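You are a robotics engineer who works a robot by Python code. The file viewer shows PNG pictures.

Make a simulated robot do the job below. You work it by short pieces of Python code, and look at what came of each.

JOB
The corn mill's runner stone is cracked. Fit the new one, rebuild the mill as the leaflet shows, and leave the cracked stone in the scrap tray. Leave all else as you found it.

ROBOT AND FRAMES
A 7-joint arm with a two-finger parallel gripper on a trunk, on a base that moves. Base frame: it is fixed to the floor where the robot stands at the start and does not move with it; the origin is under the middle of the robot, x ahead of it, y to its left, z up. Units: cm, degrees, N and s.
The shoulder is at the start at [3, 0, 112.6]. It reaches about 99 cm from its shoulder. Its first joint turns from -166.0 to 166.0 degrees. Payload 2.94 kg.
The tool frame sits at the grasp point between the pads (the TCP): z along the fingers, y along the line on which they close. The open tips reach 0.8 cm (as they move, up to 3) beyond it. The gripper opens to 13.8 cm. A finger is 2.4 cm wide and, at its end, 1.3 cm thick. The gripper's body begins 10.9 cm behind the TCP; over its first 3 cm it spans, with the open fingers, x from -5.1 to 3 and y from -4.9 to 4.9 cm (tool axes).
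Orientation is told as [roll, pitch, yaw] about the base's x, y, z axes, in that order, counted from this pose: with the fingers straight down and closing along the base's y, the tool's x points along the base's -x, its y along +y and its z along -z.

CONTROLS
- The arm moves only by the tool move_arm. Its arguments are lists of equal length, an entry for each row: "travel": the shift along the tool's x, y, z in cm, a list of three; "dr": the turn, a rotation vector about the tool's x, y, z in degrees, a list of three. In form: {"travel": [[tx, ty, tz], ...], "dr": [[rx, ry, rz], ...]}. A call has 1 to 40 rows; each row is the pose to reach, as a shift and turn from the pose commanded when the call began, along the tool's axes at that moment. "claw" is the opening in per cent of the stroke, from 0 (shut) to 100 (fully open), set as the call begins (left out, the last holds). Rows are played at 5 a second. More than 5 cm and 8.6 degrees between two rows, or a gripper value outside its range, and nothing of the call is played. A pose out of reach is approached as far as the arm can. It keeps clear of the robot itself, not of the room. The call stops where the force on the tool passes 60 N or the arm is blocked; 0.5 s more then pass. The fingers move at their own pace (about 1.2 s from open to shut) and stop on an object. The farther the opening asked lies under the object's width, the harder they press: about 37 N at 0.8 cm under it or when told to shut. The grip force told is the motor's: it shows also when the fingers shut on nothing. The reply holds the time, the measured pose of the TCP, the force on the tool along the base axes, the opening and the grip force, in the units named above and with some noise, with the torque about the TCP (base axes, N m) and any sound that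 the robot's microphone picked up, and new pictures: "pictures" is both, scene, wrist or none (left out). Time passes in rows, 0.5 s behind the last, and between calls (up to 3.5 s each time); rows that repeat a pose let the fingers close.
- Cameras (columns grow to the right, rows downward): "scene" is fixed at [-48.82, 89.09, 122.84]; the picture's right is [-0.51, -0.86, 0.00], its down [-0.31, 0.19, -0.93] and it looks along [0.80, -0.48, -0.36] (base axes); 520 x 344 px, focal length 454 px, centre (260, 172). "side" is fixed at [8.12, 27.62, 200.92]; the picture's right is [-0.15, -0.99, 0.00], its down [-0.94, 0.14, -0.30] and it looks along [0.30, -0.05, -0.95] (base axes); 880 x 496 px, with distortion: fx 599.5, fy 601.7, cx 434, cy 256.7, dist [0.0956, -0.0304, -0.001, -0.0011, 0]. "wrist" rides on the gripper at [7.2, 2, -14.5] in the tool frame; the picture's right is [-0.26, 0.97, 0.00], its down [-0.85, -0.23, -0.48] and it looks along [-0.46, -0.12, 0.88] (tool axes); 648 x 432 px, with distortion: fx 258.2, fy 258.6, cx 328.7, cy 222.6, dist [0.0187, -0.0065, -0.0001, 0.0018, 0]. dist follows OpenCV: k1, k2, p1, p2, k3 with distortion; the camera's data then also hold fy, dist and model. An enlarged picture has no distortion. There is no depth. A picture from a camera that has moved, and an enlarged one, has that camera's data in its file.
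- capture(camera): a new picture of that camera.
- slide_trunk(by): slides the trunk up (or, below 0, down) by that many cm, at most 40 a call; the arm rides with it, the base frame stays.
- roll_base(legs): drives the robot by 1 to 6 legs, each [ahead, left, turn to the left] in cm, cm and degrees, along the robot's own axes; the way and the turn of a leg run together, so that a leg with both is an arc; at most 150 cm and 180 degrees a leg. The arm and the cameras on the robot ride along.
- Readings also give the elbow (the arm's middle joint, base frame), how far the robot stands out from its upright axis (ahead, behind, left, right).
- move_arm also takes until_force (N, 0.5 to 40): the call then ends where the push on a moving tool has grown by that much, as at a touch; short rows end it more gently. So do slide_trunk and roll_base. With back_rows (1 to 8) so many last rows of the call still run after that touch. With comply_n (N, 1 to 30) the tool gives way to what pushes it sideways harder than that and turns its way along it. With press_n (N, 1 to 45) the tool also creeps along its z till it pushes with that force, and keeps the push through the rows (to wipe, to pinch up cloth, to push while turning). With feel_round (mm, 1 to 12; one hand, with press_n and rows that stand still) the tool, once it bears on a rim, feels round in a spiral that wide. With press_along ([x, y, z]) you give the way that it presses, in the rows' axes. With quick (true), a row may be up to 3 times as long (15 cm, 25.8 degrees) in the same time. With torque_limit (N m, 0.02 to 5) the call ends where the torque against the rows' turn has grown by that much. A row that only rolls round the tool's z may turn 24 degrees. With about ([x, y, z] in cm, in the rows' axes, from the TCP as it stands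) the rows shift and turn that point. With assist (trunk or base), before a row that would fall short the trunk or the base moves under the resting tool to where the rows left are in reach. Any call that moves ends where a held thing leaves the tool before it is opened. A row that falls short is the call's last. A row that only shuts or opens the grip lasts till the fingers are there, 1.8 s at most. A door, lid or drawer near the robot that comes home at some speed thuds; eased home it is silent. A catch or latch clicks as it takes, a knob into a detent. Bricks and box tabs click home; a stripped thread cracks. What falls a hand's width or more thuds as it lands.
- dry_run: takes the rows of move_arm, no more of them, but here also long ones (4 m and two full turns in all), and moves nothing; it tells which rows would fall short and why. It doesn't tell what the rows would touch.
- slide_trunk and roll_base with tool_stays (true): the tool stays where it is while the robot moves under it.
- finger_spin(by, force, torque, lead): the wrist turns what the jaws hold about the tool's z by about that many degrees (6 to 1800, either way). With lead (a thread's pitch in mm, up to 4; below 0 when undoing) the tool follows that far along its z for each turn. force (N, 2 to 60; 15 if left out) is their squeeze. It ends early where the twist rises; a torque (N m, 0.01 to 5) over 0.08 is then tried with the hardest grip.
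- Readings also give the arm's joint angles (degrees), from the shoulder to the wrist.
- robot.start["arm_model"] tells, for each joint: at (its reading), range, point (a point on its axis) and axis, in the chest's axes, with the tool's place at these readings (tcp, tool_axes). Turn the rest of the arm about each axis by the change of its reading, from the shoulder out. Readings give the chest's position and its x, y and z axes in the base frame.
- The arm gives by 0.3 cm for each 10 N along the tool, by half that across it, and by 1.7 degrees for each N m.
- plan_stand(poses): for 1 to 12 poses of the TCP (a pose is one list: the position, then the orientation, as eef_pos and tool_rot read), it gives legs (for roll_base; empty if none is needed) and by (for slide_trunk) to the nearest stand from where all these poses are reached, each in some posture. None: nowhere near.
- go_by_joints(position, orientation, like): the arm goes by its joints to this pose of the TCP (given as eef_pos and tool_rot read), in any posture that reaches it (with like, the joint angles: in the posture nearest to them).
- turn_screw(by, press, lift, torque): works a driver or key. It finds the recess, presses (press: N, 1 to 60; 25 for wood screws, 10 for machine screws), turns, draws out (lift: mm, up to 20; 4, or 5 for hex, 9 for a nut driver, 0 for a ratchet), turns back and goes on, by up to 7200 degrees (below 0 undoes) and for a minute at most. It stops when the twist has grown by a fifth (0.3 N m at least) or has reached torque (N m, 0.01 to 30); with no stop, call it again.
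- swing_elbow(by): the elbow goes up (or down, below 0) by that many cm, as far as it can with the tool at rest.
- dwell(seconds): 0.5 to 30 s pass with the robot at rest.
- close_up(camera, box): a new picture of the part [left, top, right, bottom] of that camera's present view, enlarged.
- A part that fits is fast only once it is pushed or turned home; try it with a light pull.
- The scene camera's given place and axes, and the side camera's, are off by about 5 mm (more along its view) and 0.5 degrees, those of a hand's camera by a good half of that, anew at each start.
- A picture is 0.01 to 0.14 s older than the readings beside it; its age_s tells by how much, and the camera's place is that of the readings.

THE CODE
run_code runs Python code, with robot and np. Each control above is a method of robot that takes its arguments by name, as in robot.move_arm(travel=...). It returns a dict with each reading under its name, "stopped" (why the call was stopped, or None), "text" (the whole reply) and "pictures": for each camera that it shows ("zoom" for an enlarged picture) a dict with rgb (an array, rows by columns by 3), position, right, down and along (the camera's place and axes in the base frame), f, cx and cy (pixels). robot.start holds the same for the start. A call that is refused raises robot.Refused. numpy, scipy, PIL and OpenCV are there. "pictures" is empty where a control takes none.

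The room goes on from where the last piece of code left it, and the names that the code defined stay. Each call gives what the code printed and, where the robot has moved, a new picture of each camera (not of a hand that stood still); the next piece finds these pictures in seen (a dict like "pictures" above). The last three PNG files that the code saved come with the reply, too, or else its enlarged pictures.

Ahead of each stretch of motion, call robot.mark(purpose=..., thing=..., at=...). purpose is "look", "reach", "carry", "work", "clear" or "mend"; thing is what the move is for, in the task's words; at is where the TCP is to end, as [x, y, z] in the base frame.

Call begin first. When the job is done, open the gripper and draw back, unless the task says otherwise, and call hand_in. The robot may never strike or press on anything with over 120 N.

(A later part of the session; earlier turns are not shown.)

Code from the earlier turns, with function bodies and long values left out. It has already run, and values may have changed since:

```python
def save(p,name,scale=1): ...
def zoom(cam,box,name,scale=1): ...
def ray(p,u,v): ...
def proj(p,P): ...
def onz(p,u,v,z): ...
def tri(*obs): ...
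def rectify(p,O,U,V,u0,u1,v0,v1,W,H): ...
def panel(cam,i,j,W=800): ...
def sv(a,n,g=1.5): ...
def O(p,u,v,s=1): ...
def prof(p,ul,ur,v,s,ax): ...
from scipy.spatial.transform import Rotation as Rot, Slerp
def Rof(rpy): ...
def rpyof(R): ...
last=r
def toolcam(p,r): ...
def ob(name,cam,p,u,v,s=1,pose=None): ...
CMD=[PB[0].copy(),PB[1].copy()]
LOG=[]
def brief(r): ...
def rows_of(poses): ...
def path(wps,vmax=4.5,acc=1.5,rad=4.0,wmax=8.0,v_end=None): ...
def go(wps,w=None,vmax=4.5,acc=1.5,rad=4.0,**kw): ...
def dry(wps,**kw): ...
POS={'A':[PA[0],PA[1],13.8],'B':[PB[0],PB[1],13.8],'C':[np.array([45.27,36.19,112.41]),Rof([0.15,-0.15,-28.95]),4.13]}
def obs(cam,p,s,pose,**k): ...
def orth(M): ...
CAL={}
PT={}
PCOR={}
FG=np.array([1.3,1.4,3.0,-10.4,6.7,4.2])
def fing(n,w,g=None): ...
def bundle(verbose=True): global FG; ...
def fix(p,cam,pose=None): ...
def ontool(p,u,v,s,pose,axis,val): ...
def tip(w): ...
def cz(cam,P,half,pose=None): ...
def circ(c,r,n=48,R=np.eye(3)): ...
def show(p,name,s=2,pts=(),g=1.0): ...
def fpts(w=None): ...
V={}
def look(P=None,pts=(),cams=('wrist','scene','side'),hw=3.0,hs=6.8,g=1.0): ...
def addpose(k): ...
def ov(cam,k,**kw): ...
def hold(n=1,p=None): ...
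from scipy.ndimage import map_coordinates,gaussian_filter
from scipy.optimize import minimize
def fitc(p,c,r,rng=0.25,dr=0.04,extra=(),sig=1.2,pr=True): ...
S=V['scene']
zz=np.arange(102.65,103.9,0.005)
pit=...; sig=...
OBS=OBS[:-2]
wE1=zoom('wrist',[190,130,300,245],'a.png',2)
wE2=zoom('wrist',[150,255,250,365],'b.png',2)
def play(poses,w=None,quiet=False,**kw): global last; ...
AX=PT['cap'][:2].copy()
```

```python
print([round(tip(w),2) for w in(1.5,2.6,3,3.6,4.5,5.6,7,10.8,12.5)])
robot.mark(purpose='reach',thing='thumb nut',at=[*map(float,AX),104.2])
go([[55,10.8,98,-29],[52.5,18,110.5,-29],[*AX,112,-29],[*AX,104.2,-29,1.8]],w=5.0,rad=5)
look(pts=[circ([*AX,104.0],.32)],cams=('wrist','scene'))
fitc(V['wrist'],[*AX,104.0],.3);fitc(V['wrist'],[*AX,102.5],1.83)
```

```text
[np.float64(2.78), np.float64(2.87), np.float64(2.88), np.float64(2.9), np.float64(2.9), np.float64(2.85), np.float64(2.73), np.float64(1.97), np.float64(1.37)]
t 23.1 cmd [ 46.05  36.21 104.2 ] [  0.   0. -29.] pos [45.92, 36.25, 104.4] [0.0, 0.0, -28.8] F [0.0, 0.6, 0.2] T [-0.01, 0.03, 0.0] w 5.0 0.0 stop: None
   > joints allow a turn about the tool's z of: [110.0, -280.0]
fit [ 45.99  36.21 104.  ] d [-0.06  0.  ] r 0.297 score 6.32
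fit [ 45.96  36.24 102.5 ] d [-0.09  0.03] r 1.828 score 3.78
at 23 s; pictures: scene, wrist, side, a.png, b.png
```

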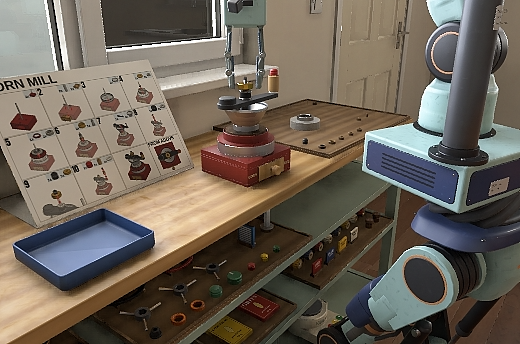

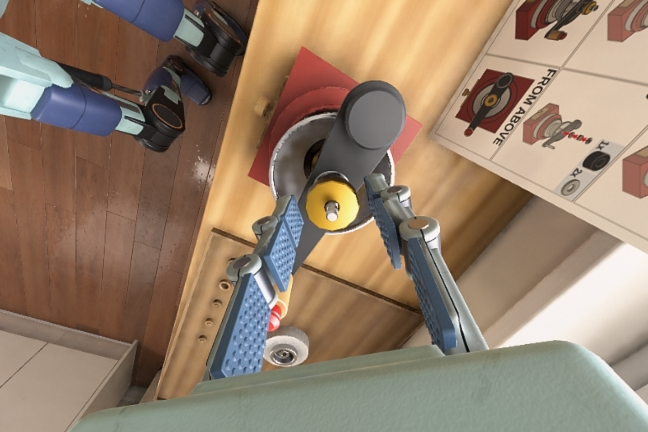

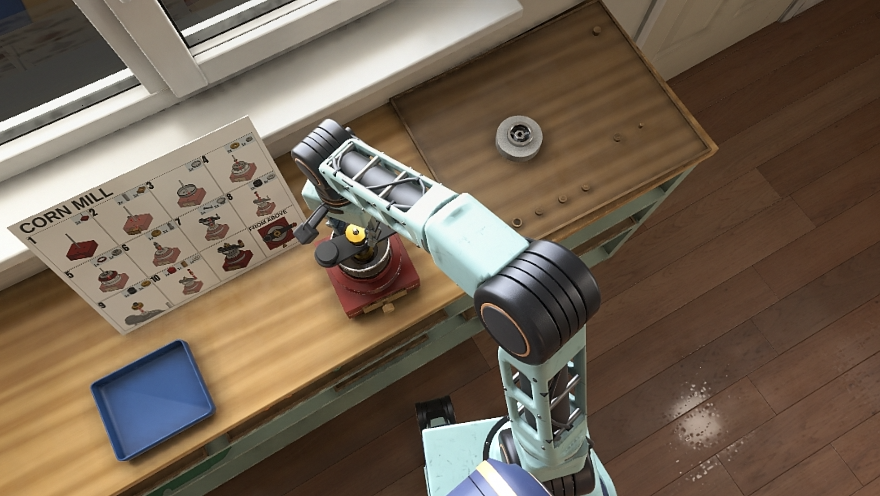

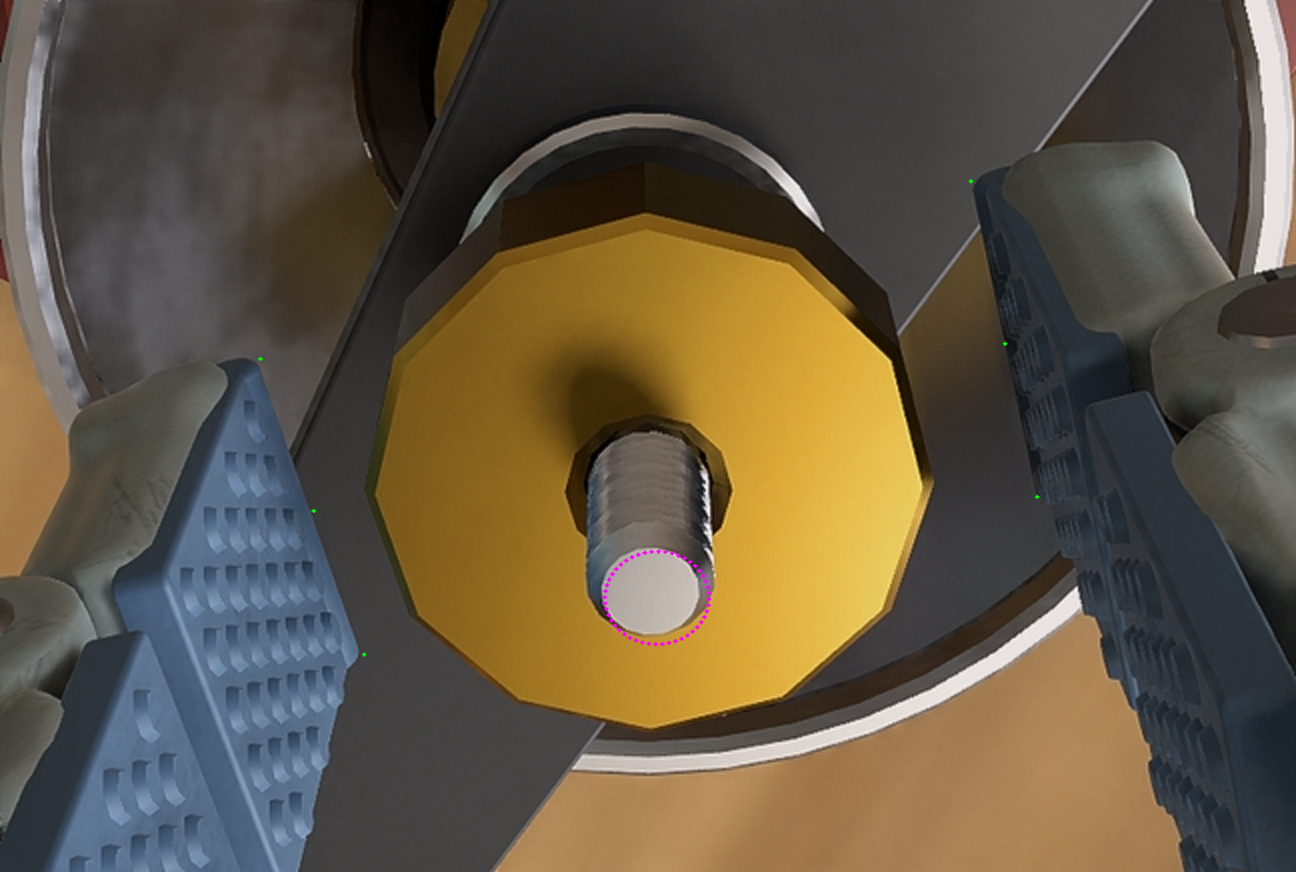

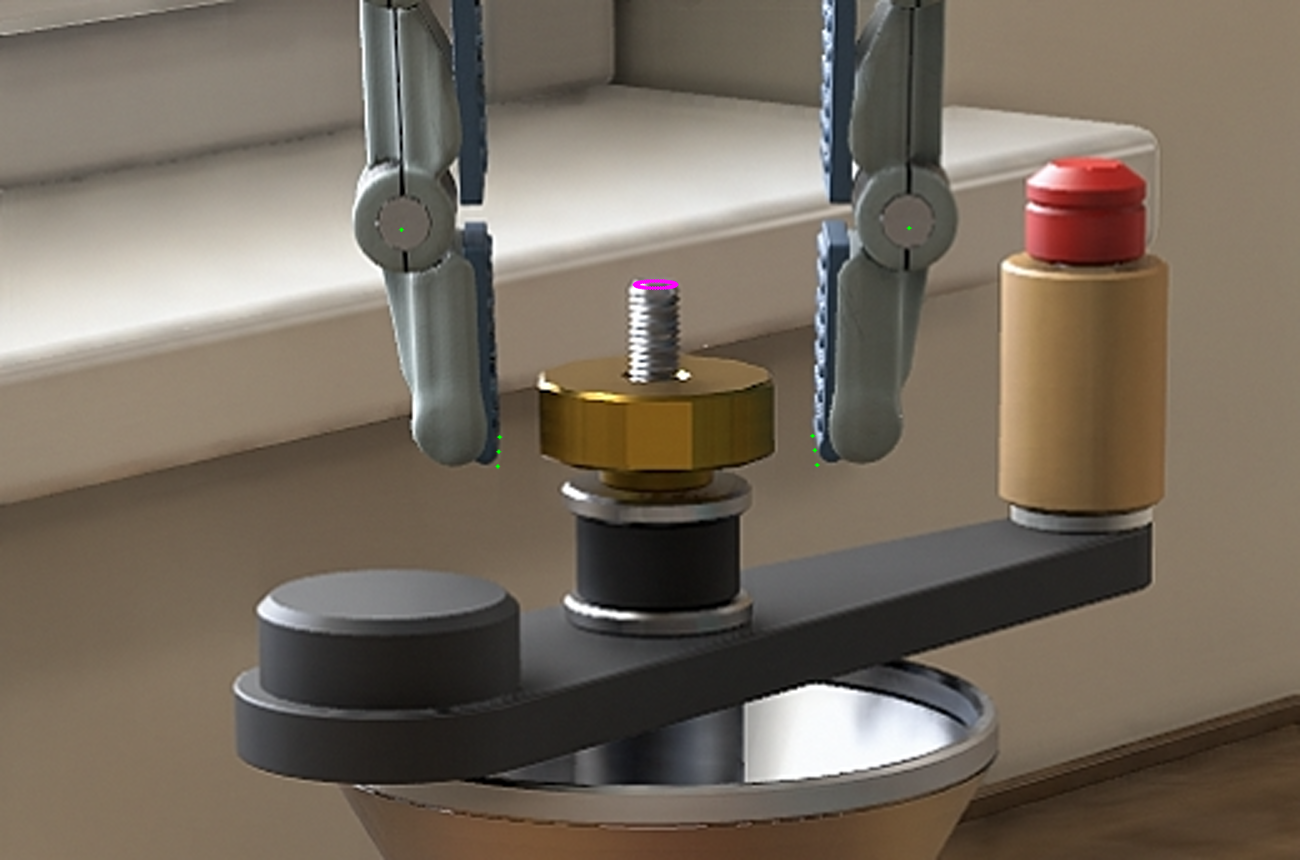

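```python
NUT0=V['scene']
def spin(**kw):
    global last
    r=robot.finger_spin(**kw);last=r;CMD[0]=np.array([CMD[0][0],CMD[0][1],r['eef_pos'][2]]);CMD[1]=Rof([0,0,r['tool_rot'][2]-0.17]);brief(r);return r
robot.mark(purpose='work',thing='thumb nut',at=[*map(float,AX),107.4])
spin(by=-360,force=20,torque=0.8,lead=-1.25)
look(P=[*AX,101.6],pts=[circ([*AX,102.5],1.85)],cams=('wrist','scene'))
```

```text
t 36.8 cmd [ 46.05  36.21 104.46] [  0.     0.   151.23] pos [46.05, 36.22, 104.46] [0.0, 0.2, 151.4] F [0.3, -0.9, 0.2] T [0.03, -0.01, 0.02] w 5.49 0.0 stop: None
   > mean force: [-0.26, -0.32, -1.14]
   > fingers rolled: -360.0
   > strokes: 3
at 37 s; pictures: scene, wrist, side, a.png, b.png
```

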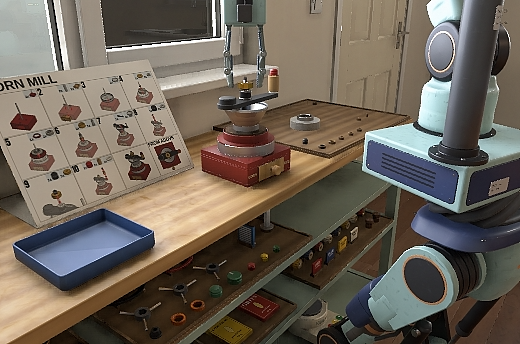

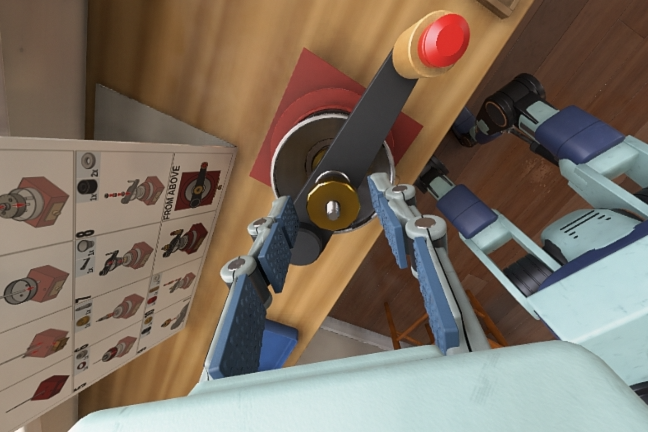

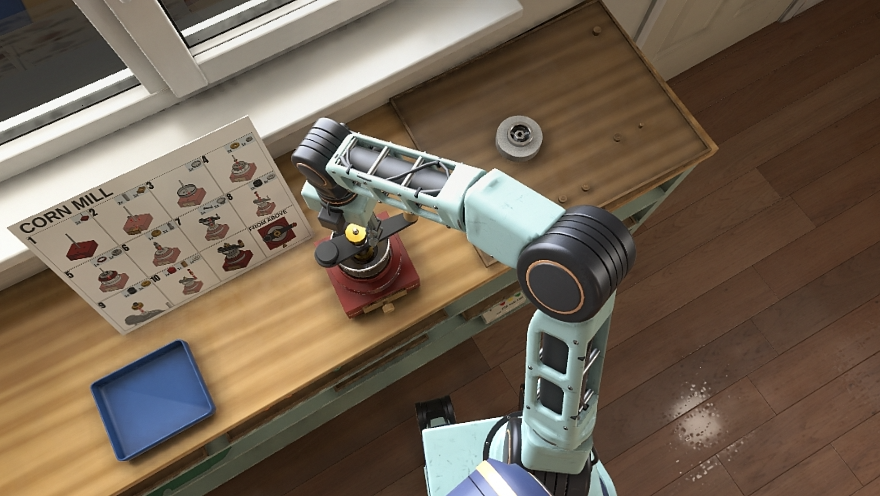

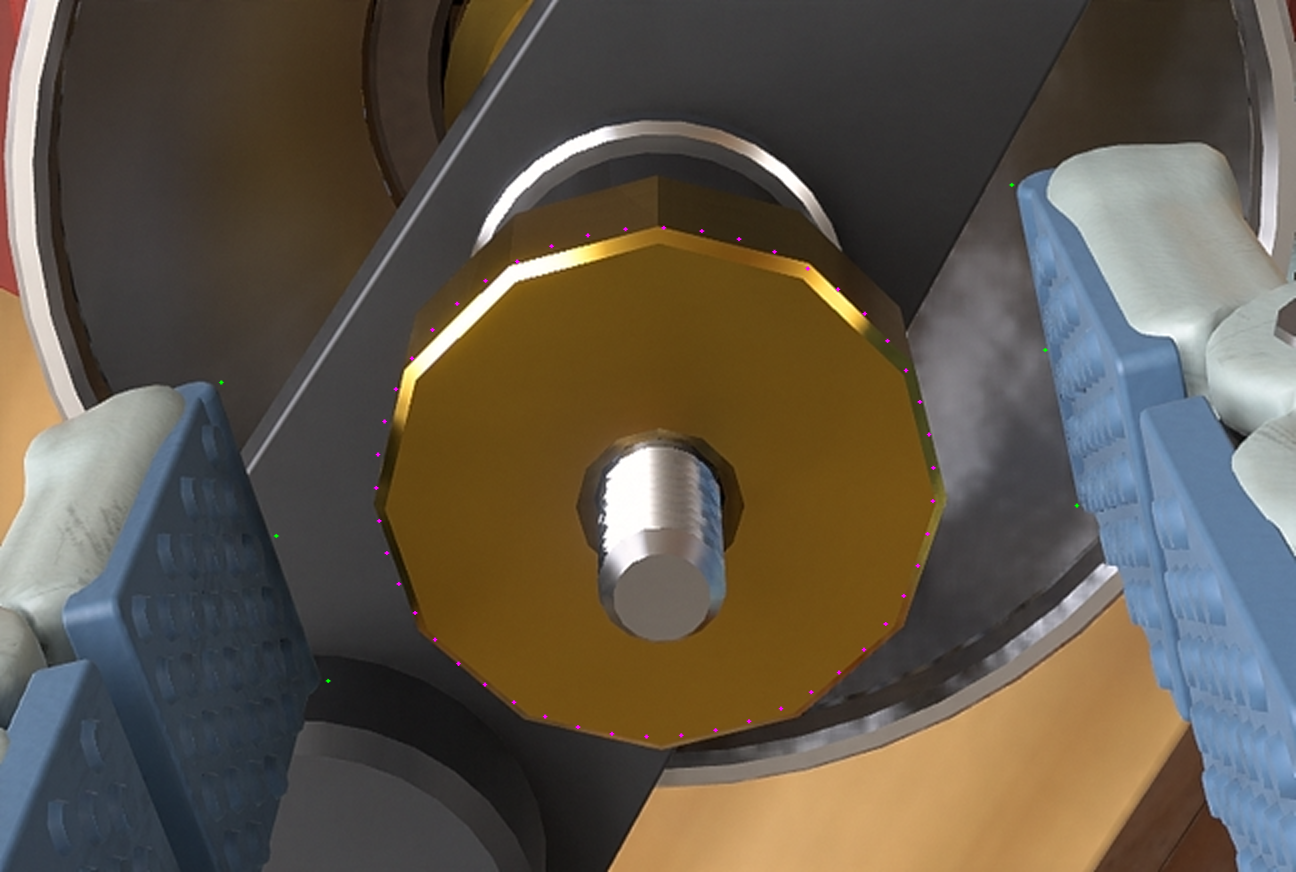

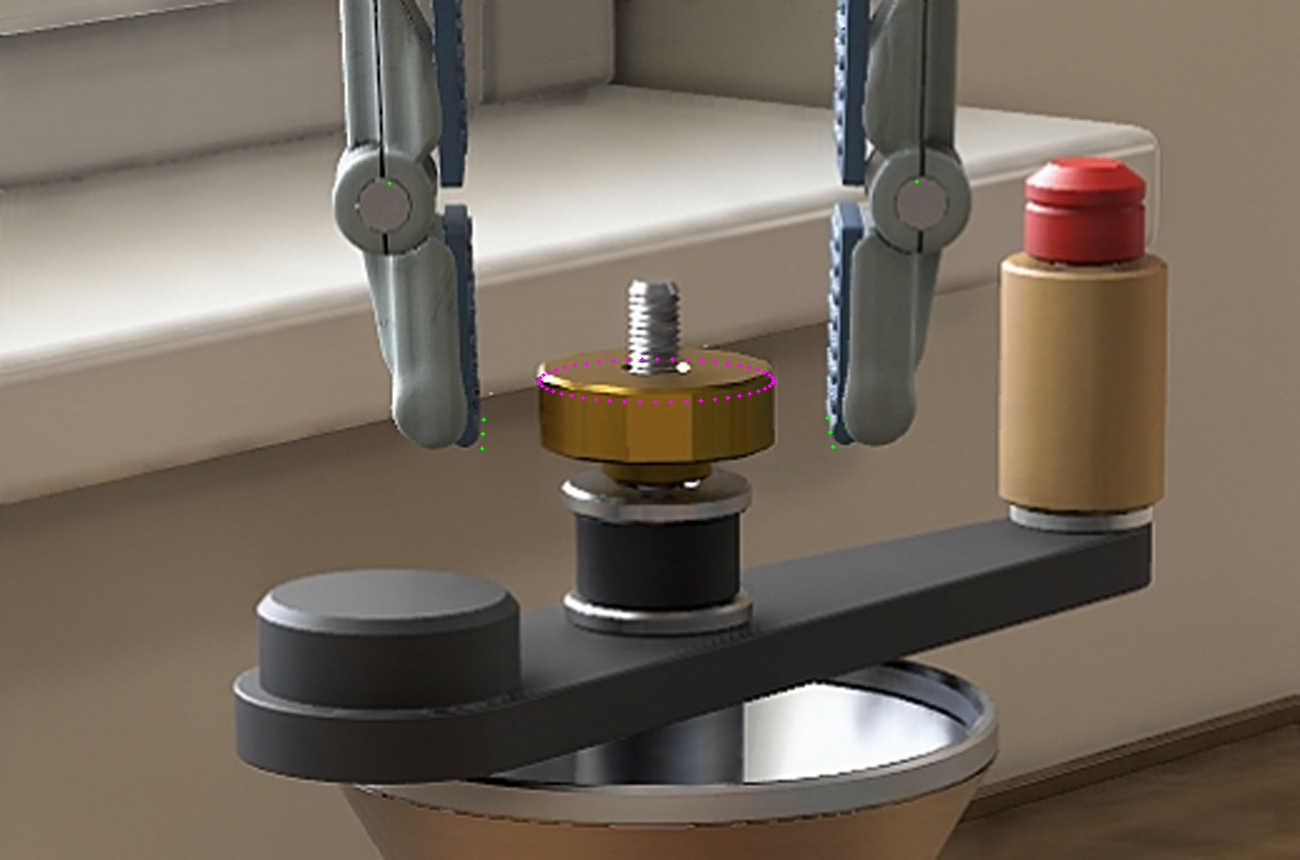

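```python
fitc(V['wrist'],[*AX,104.0],.3)
addpose('F');ov('wrist','F',sp=(661.5,598));obs('scene',V['scene']['raw'],2.5,None,sp=(653,282))
wF=zoom('wrist',[240,5,480,190],'c.png',2)
spin(by=-1800,force=15,lead=-1.25)
look(P=[*AX,101.6],pts=[circ([*AX,102.5+.75],1.85)],cams=('wrist','scene'))
```

```text
fit [ 46.02  36.21 104.  ] d [-0.03 -0.01] r 0.292 score 3.35
pose F [ 46.23  36.22 104.53] [ -0.01   0.22 151.36] [46.05, 36.22, 104.46]
t 79.7 cmd [ 46.05  36.21 105.34] [   0.      0.   -128.37] pos [45.98, 36.19, 105.34] [0.4, 0.1, -128.2] F [0.0, -0.1, -1.1] T [0.01, -0.01, -0.03] w 3.68 36.0 stop: it has come off its thread and is still held
   > fingers rolled: -1160.0
   > strokes: 7
   > stopped: it has come off its thread and is still held
at 80 s; pictures: scene, wrist, side, c.png, a.png, b.png
```

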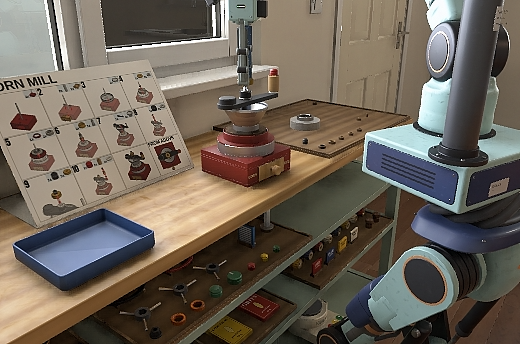

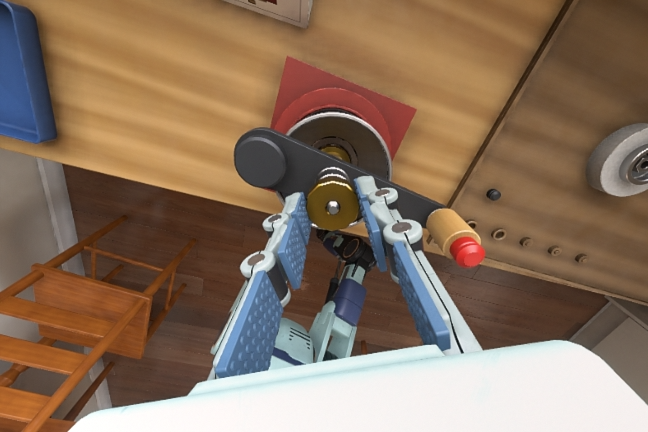

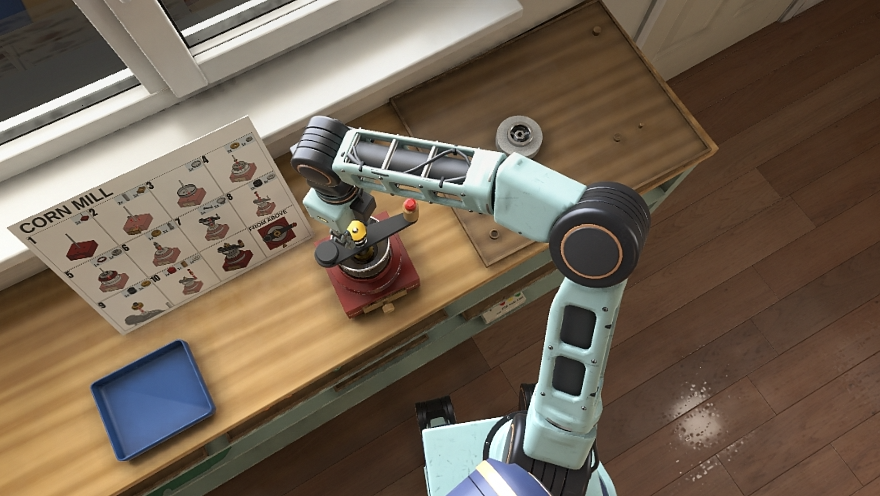

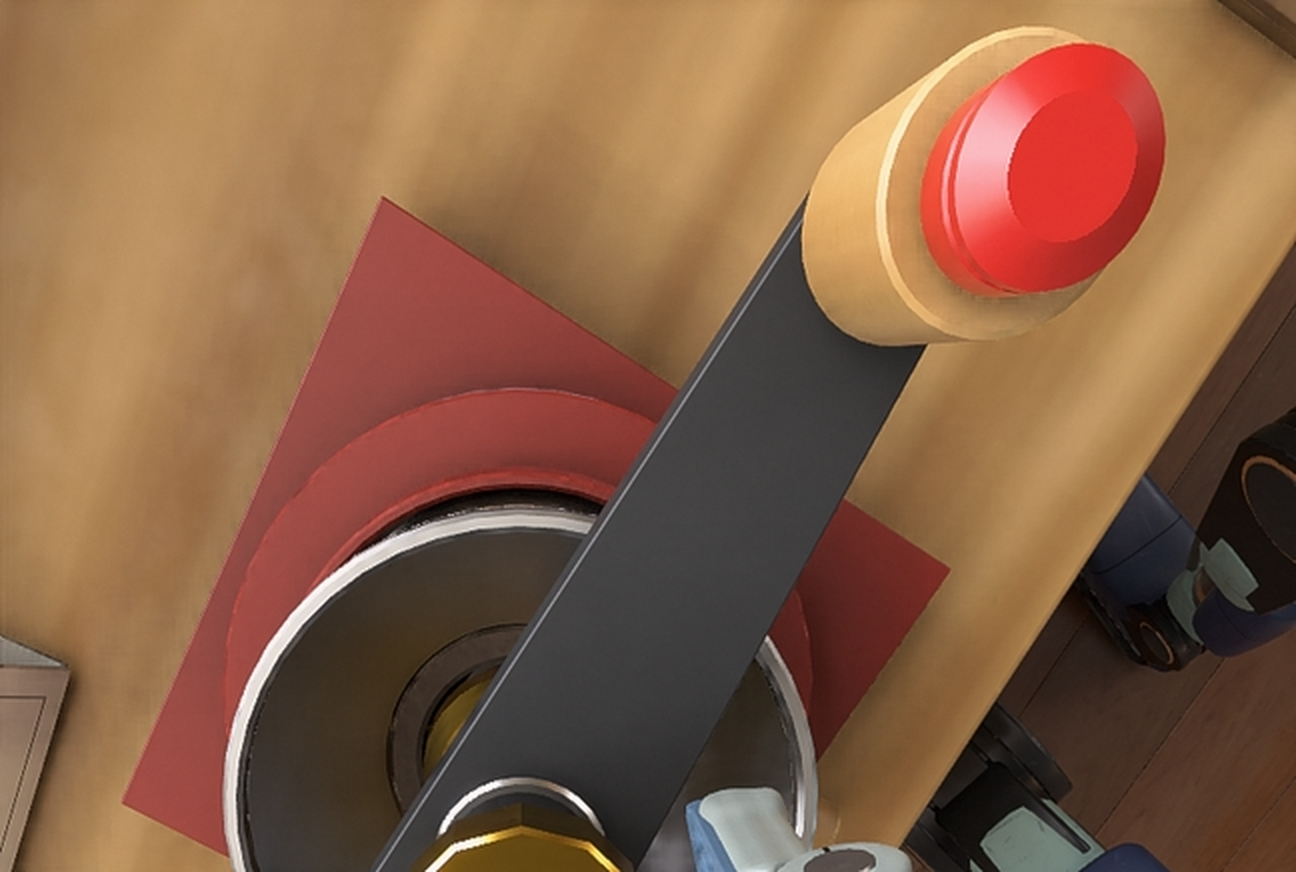

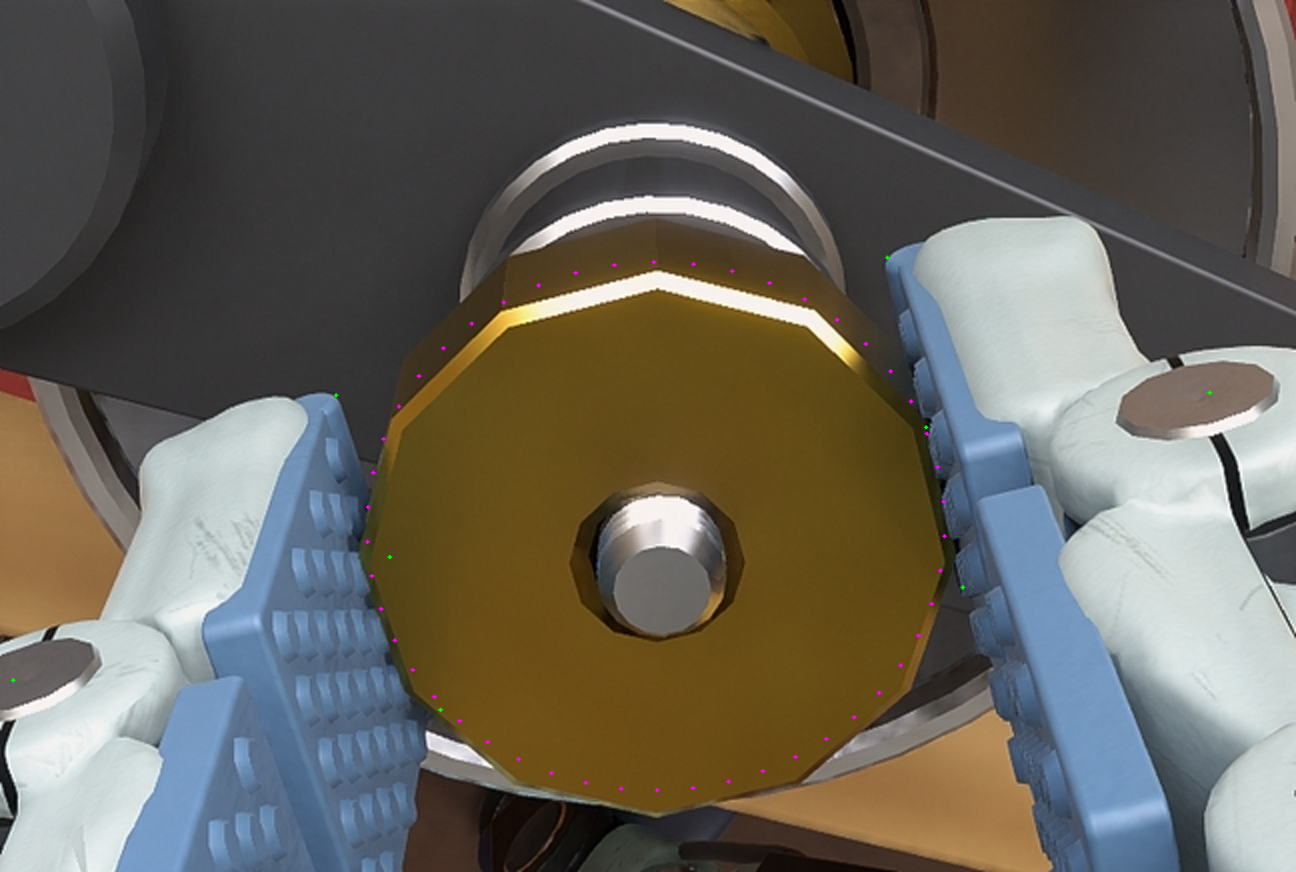

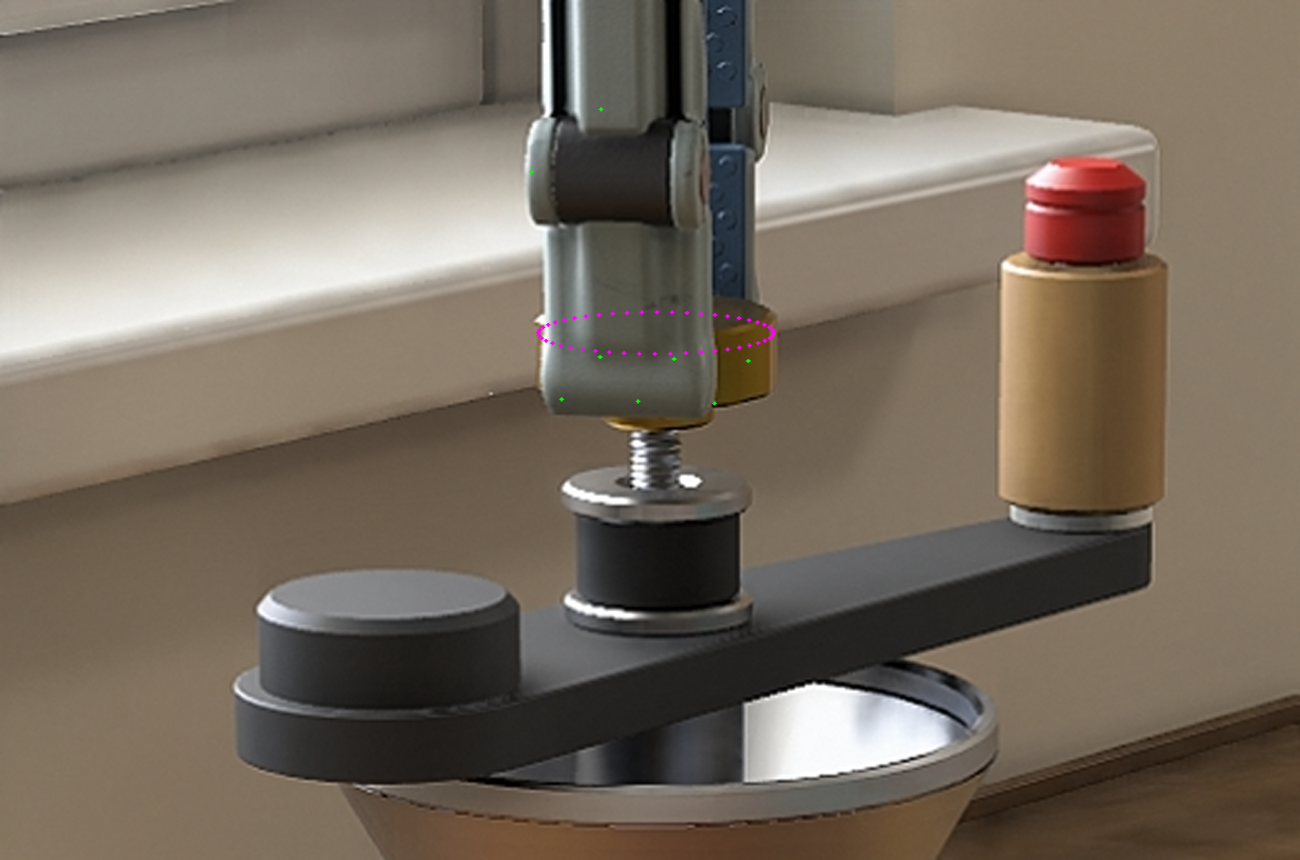

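```python
print(last['joint angles'],last['elbow'])
obs('wrist',wF,2,'F',red=(1072,166),c5=(383,196),c3=(121,803),c2=(950,569))
addpose('G');ov('wrist','G',sp=(661,591))
PT['sp']=np.array([*AX,104.0])
bundle(False);print(PCOR['G'][0],rpyof(PCOR['G'][1]),FG,[PT[k] for k in('cap','sp','p1','p2','p3','stone')],CAL['wrist'])
CMD[0]=PCOR['G'][0].copy();CMD[1]=Rof([0.3,0.1,-128.37])
x,y=CMD[0][:2]
robot.mark(purpose='carry',thing='thumb nut',at=[57.5,4.0,84.4])
r=go([[x,y,108.2,-128.37]],vmax=0.5,until_force=8)
if not r['stopped']:
    wp=[[x,y,113,-135],[53,17,112,165],[57.5,4,98,125],[57.5,4,85.0,111.6]]
    dry(wp,rad=5)
```

```text
[23.1, 38.7, 75.5, 99.6, -39.6, 73.4, -169.9] [27.5, 6.94, 140.31]
pose G [ 46.07  36.32 105.42] [   0.42    0.05 -128.27] [45.98, 36.19, 105.34]
cost 92.95624736758259 rms 0.9895771977042517
[ 46.04  36.27 105.37] [   0.41    0.08 -128.23] [  1.36   1.42   3.42 -11.59   6.67   4.04] [array([ 46.07,  36.2 , 104.69]), array([ 46.04,  36.22, 104.05]), array([52.94, -1.33, 81.89]), array([54.86, -6.79, 81.88]), array([ 56.77, -12.23,  81.89]), array([69.97, -0.05, 84.59])] (array([  7.24,   1.72, -14.41]), array([[-0.26,  0.97,  0.  ],
       [-0.85, -0.22, -0.47],
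       [-0.45, -0.12,  0.88]]))
t 81.4 cmd [ 46.04  36.27 108.2 ] [   0.      0.   -128.37] pos [46.08, 36.31, 108.1] [-0.1, 0.1, -128.4] F [0.5, -0.2, -1.3] T [0.0, 0.02, -0.01] w 3.68 35.7 stop: None
   > joints allow a turn about the tool's z of: [360.0, -20.0]
24 every row is in reach
at 81 s; pictures: scene, wrist, side
```

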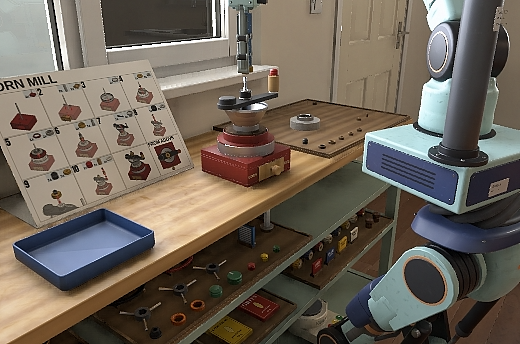

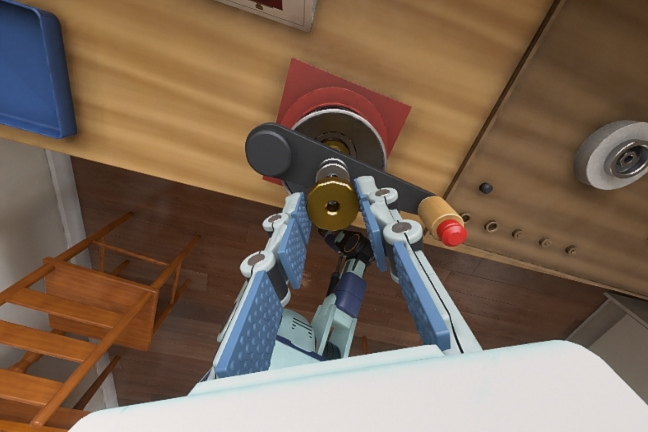

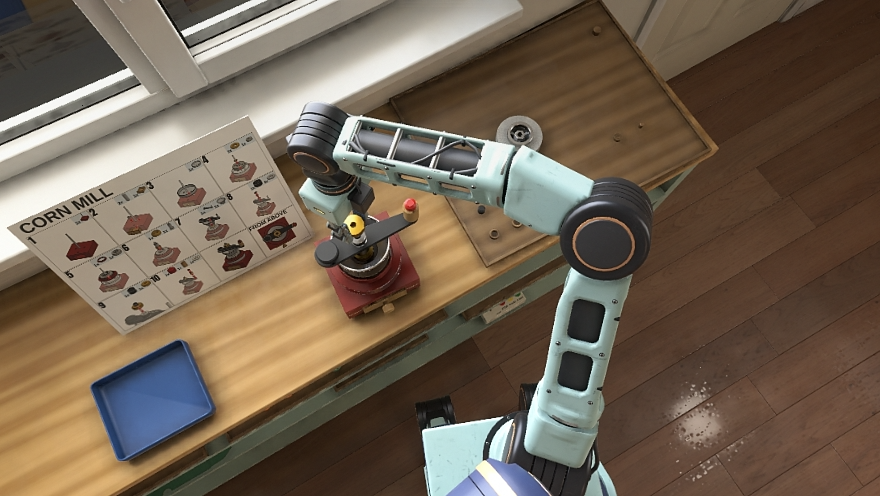

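```python
AX=np.array([46.05,36.21])
go([[x,y,113,-138],[53,17,112,160],[57.5,4,98,112],[57.5,4,84.9,91]],rad=5)
go([[57.5,4,84.0,91]],vmax=0.14,until_force=3)
look(cams=('wrist','scene'),pts=[circ([57.5,4,82.55],1.85)]);print(last['joint angles'])
```

```text
t 86.9 cmd [57.5  4.  84.9] [ 0.  0. 91.] pos [57.61, 3.94, 84.99] [0.1, 0.1, 91.2] F [0.1, -0.8, -1.5] T [0.01, -0.01, -0.02] w 3.68 36.3 stop: None
   > joints allow a turn about the tool's z of: [310.0, -110.0]
t 88.7 cmd [57.5   4.   84.48] [ 0.  0. 91.] pos [57.53, 4.03, 84.48] [0.1, 0.1, 91.3] F [0.1, -0.4, 0.8] T [0.0, -0.03, 0.0] w 3.68 35.9 stop: stopped in row 6: the force on the tool changed by as much as was asked; the commanded pose now lies on the row's line, as far along as the tool got
   > joints allow a turn about the tool's z of: [310.0, -110.0]
   > stopped in row 6: the force on the tool changed by as much as was asked; the commanded pose now lies on the row's line, as far along as the tool got
[35.7, 51.3, 37.1, 94.0, -39.2, 48.5, -73.2]
at 89 s; pictures: scene, wrist, side, a.png, b.png
```

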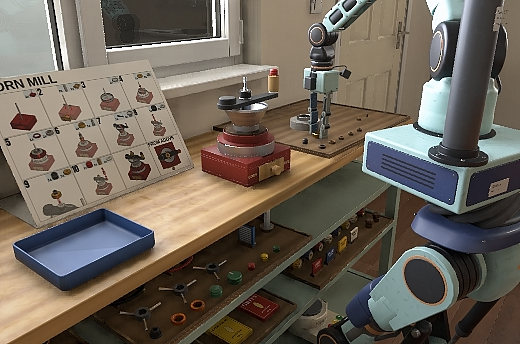

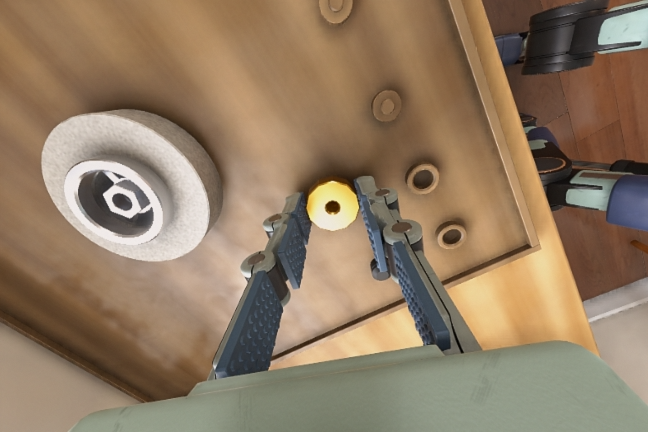

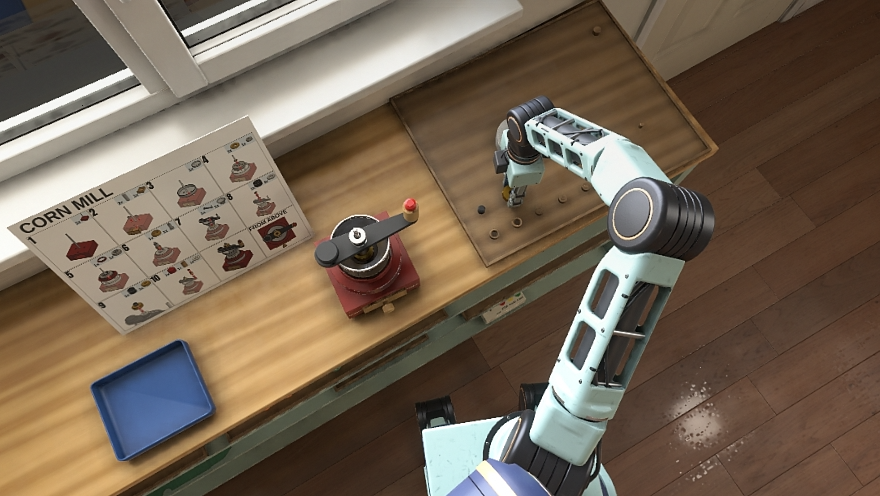

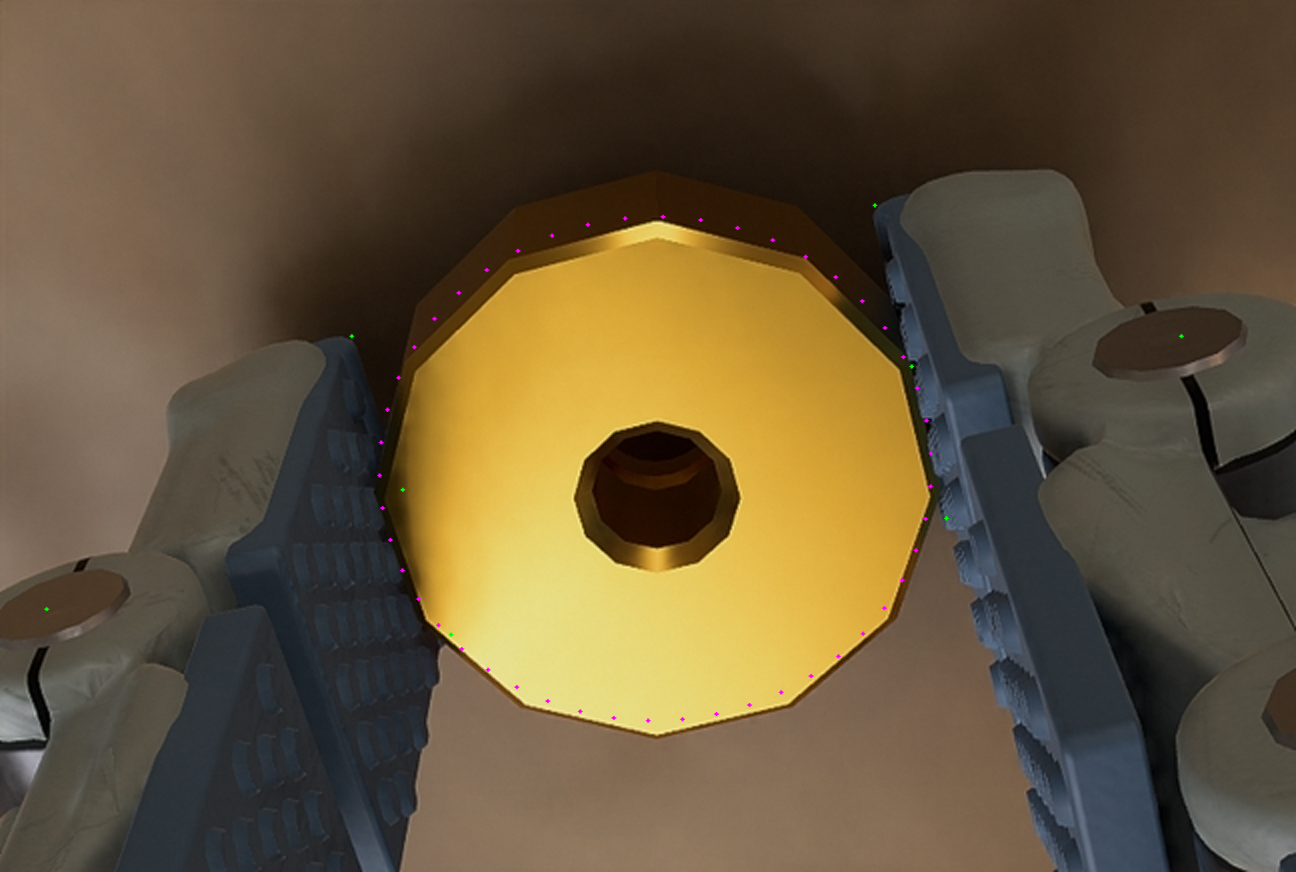

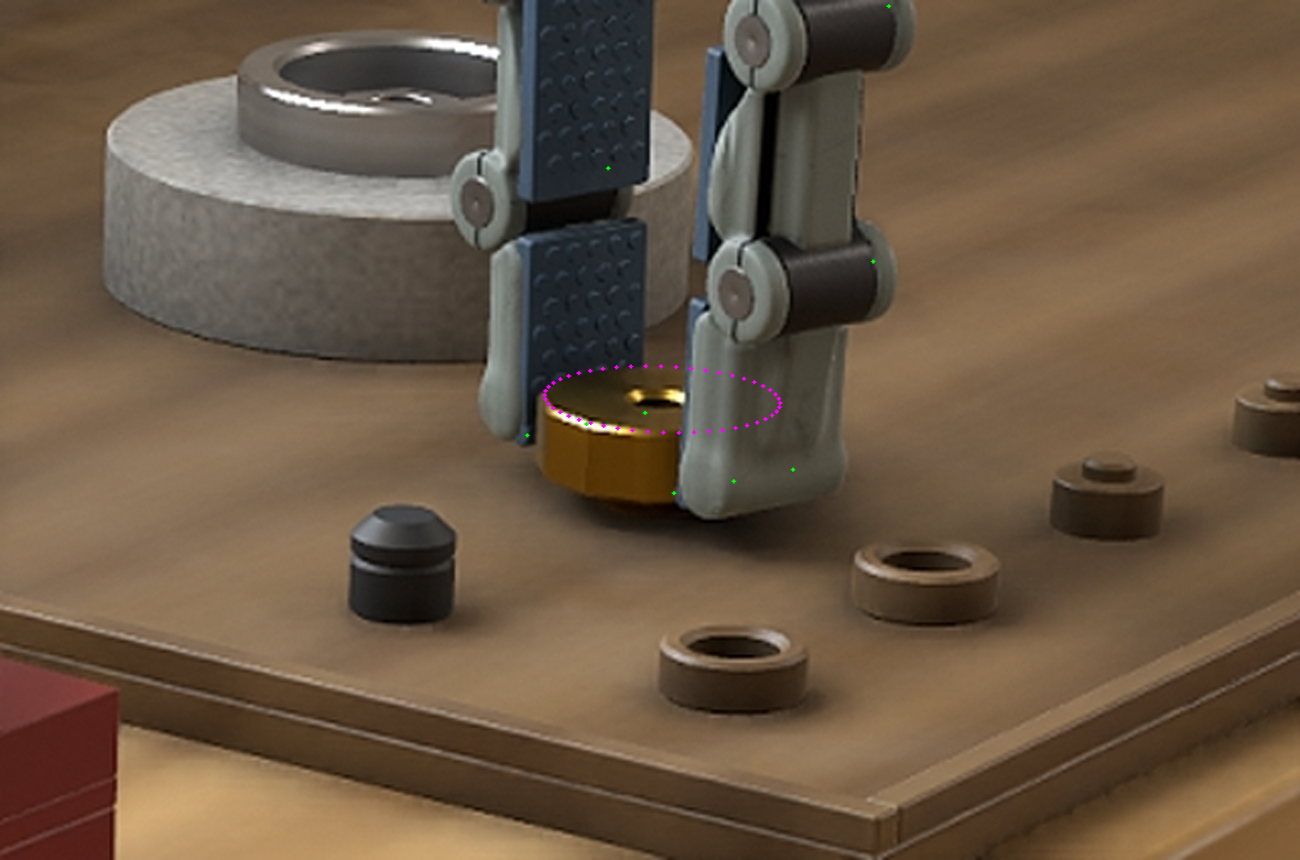

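```python
STW=cz('wrist',PT['stone'],3.4);show(STW,'c.png',2,[circ(PT['stone'],2.8)]);addpose('H')
PH=cz('wrist',[52,1,81.7],4.5)
for k in('p1',): fitc(PH,PT[k],.33)
fitc(PH,PT['cup2'],.78)
robot.mark(purpose='clear',thing='thumb nut',at=[57.5,4,84.5])
play(hold(1),w=4.7)
NUT=fitc(cz('wrist',[57.5,4,82.6],3),[57.5,4,82.65],.53)
robot.mark(purpose='reach',thing='upper washer',at=[*map(float,AX),103.05])
go([[57.5,4,89,91],[57,5,100,62],[52.5,18,111,15],[*AX,112,-27],[*AX,103.05,-29,1.8]],rad=5)
look(pts=[circ([*AX,104.05],.3),circ([*AX,100.8],1.5)],cams=('wrist','scene'))
fitc(V['wrist'],[*AX,104.05],.3);fitc(V['wrist'],[*AX,100.8],1.5)
```

```text
pose H [57.71  4.06 84.29] [ 0.13  0.05 91.29] [57.53, 4.03, 84.48]
fit [52.8  -1.23 81.89] d [-0.13  0.1 ] r 0.338 score 1.95
fit [51.05  3.99 81.53] d [-0.04  0.14] r 0.740 score 3.48
t 89.2 cmd [57.5   4.   84.48] [ 0.  0. 91.] pos [57.53, 4.03, 84.48] [0.1, 0.1, 91.3] F [-0.1, 0.4, -0.7] T [0.01, 0.03, 0.01] w 4.73 0.2 stop: None
   > mean force: [-0.29, -0.01, 0.33]
   > joints allow a turn about the tool's z of: [310.0, -110.0]
fit [57.5   4.08 82.65] d [0.   0.08] r 0.546 score 7.45
t 95.0 cmd [ 46.05  36.21 103.05] [  0.   0. -29.] pos [45.95, 36.12, 102.96] [0.0, -0.1, -28.9] F [-0.1, -1.0, -1.0] T [0.05, -0.02, 0.01] w 4.73 0.1 stop: None
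   > joints allow a turn about the tool's z of: [110.0, -280.0]
fit [ 46.22  36.21 104.05] d [ 0.17 -0.  ] r 0.303 score 6.83
fit [ 46.19  36.24 100.8 ] d [0.14 0.03] r 1.499 score 4.74
at 95 s; pictures: scene, wrist, side, c.png, a.png, b.png
```

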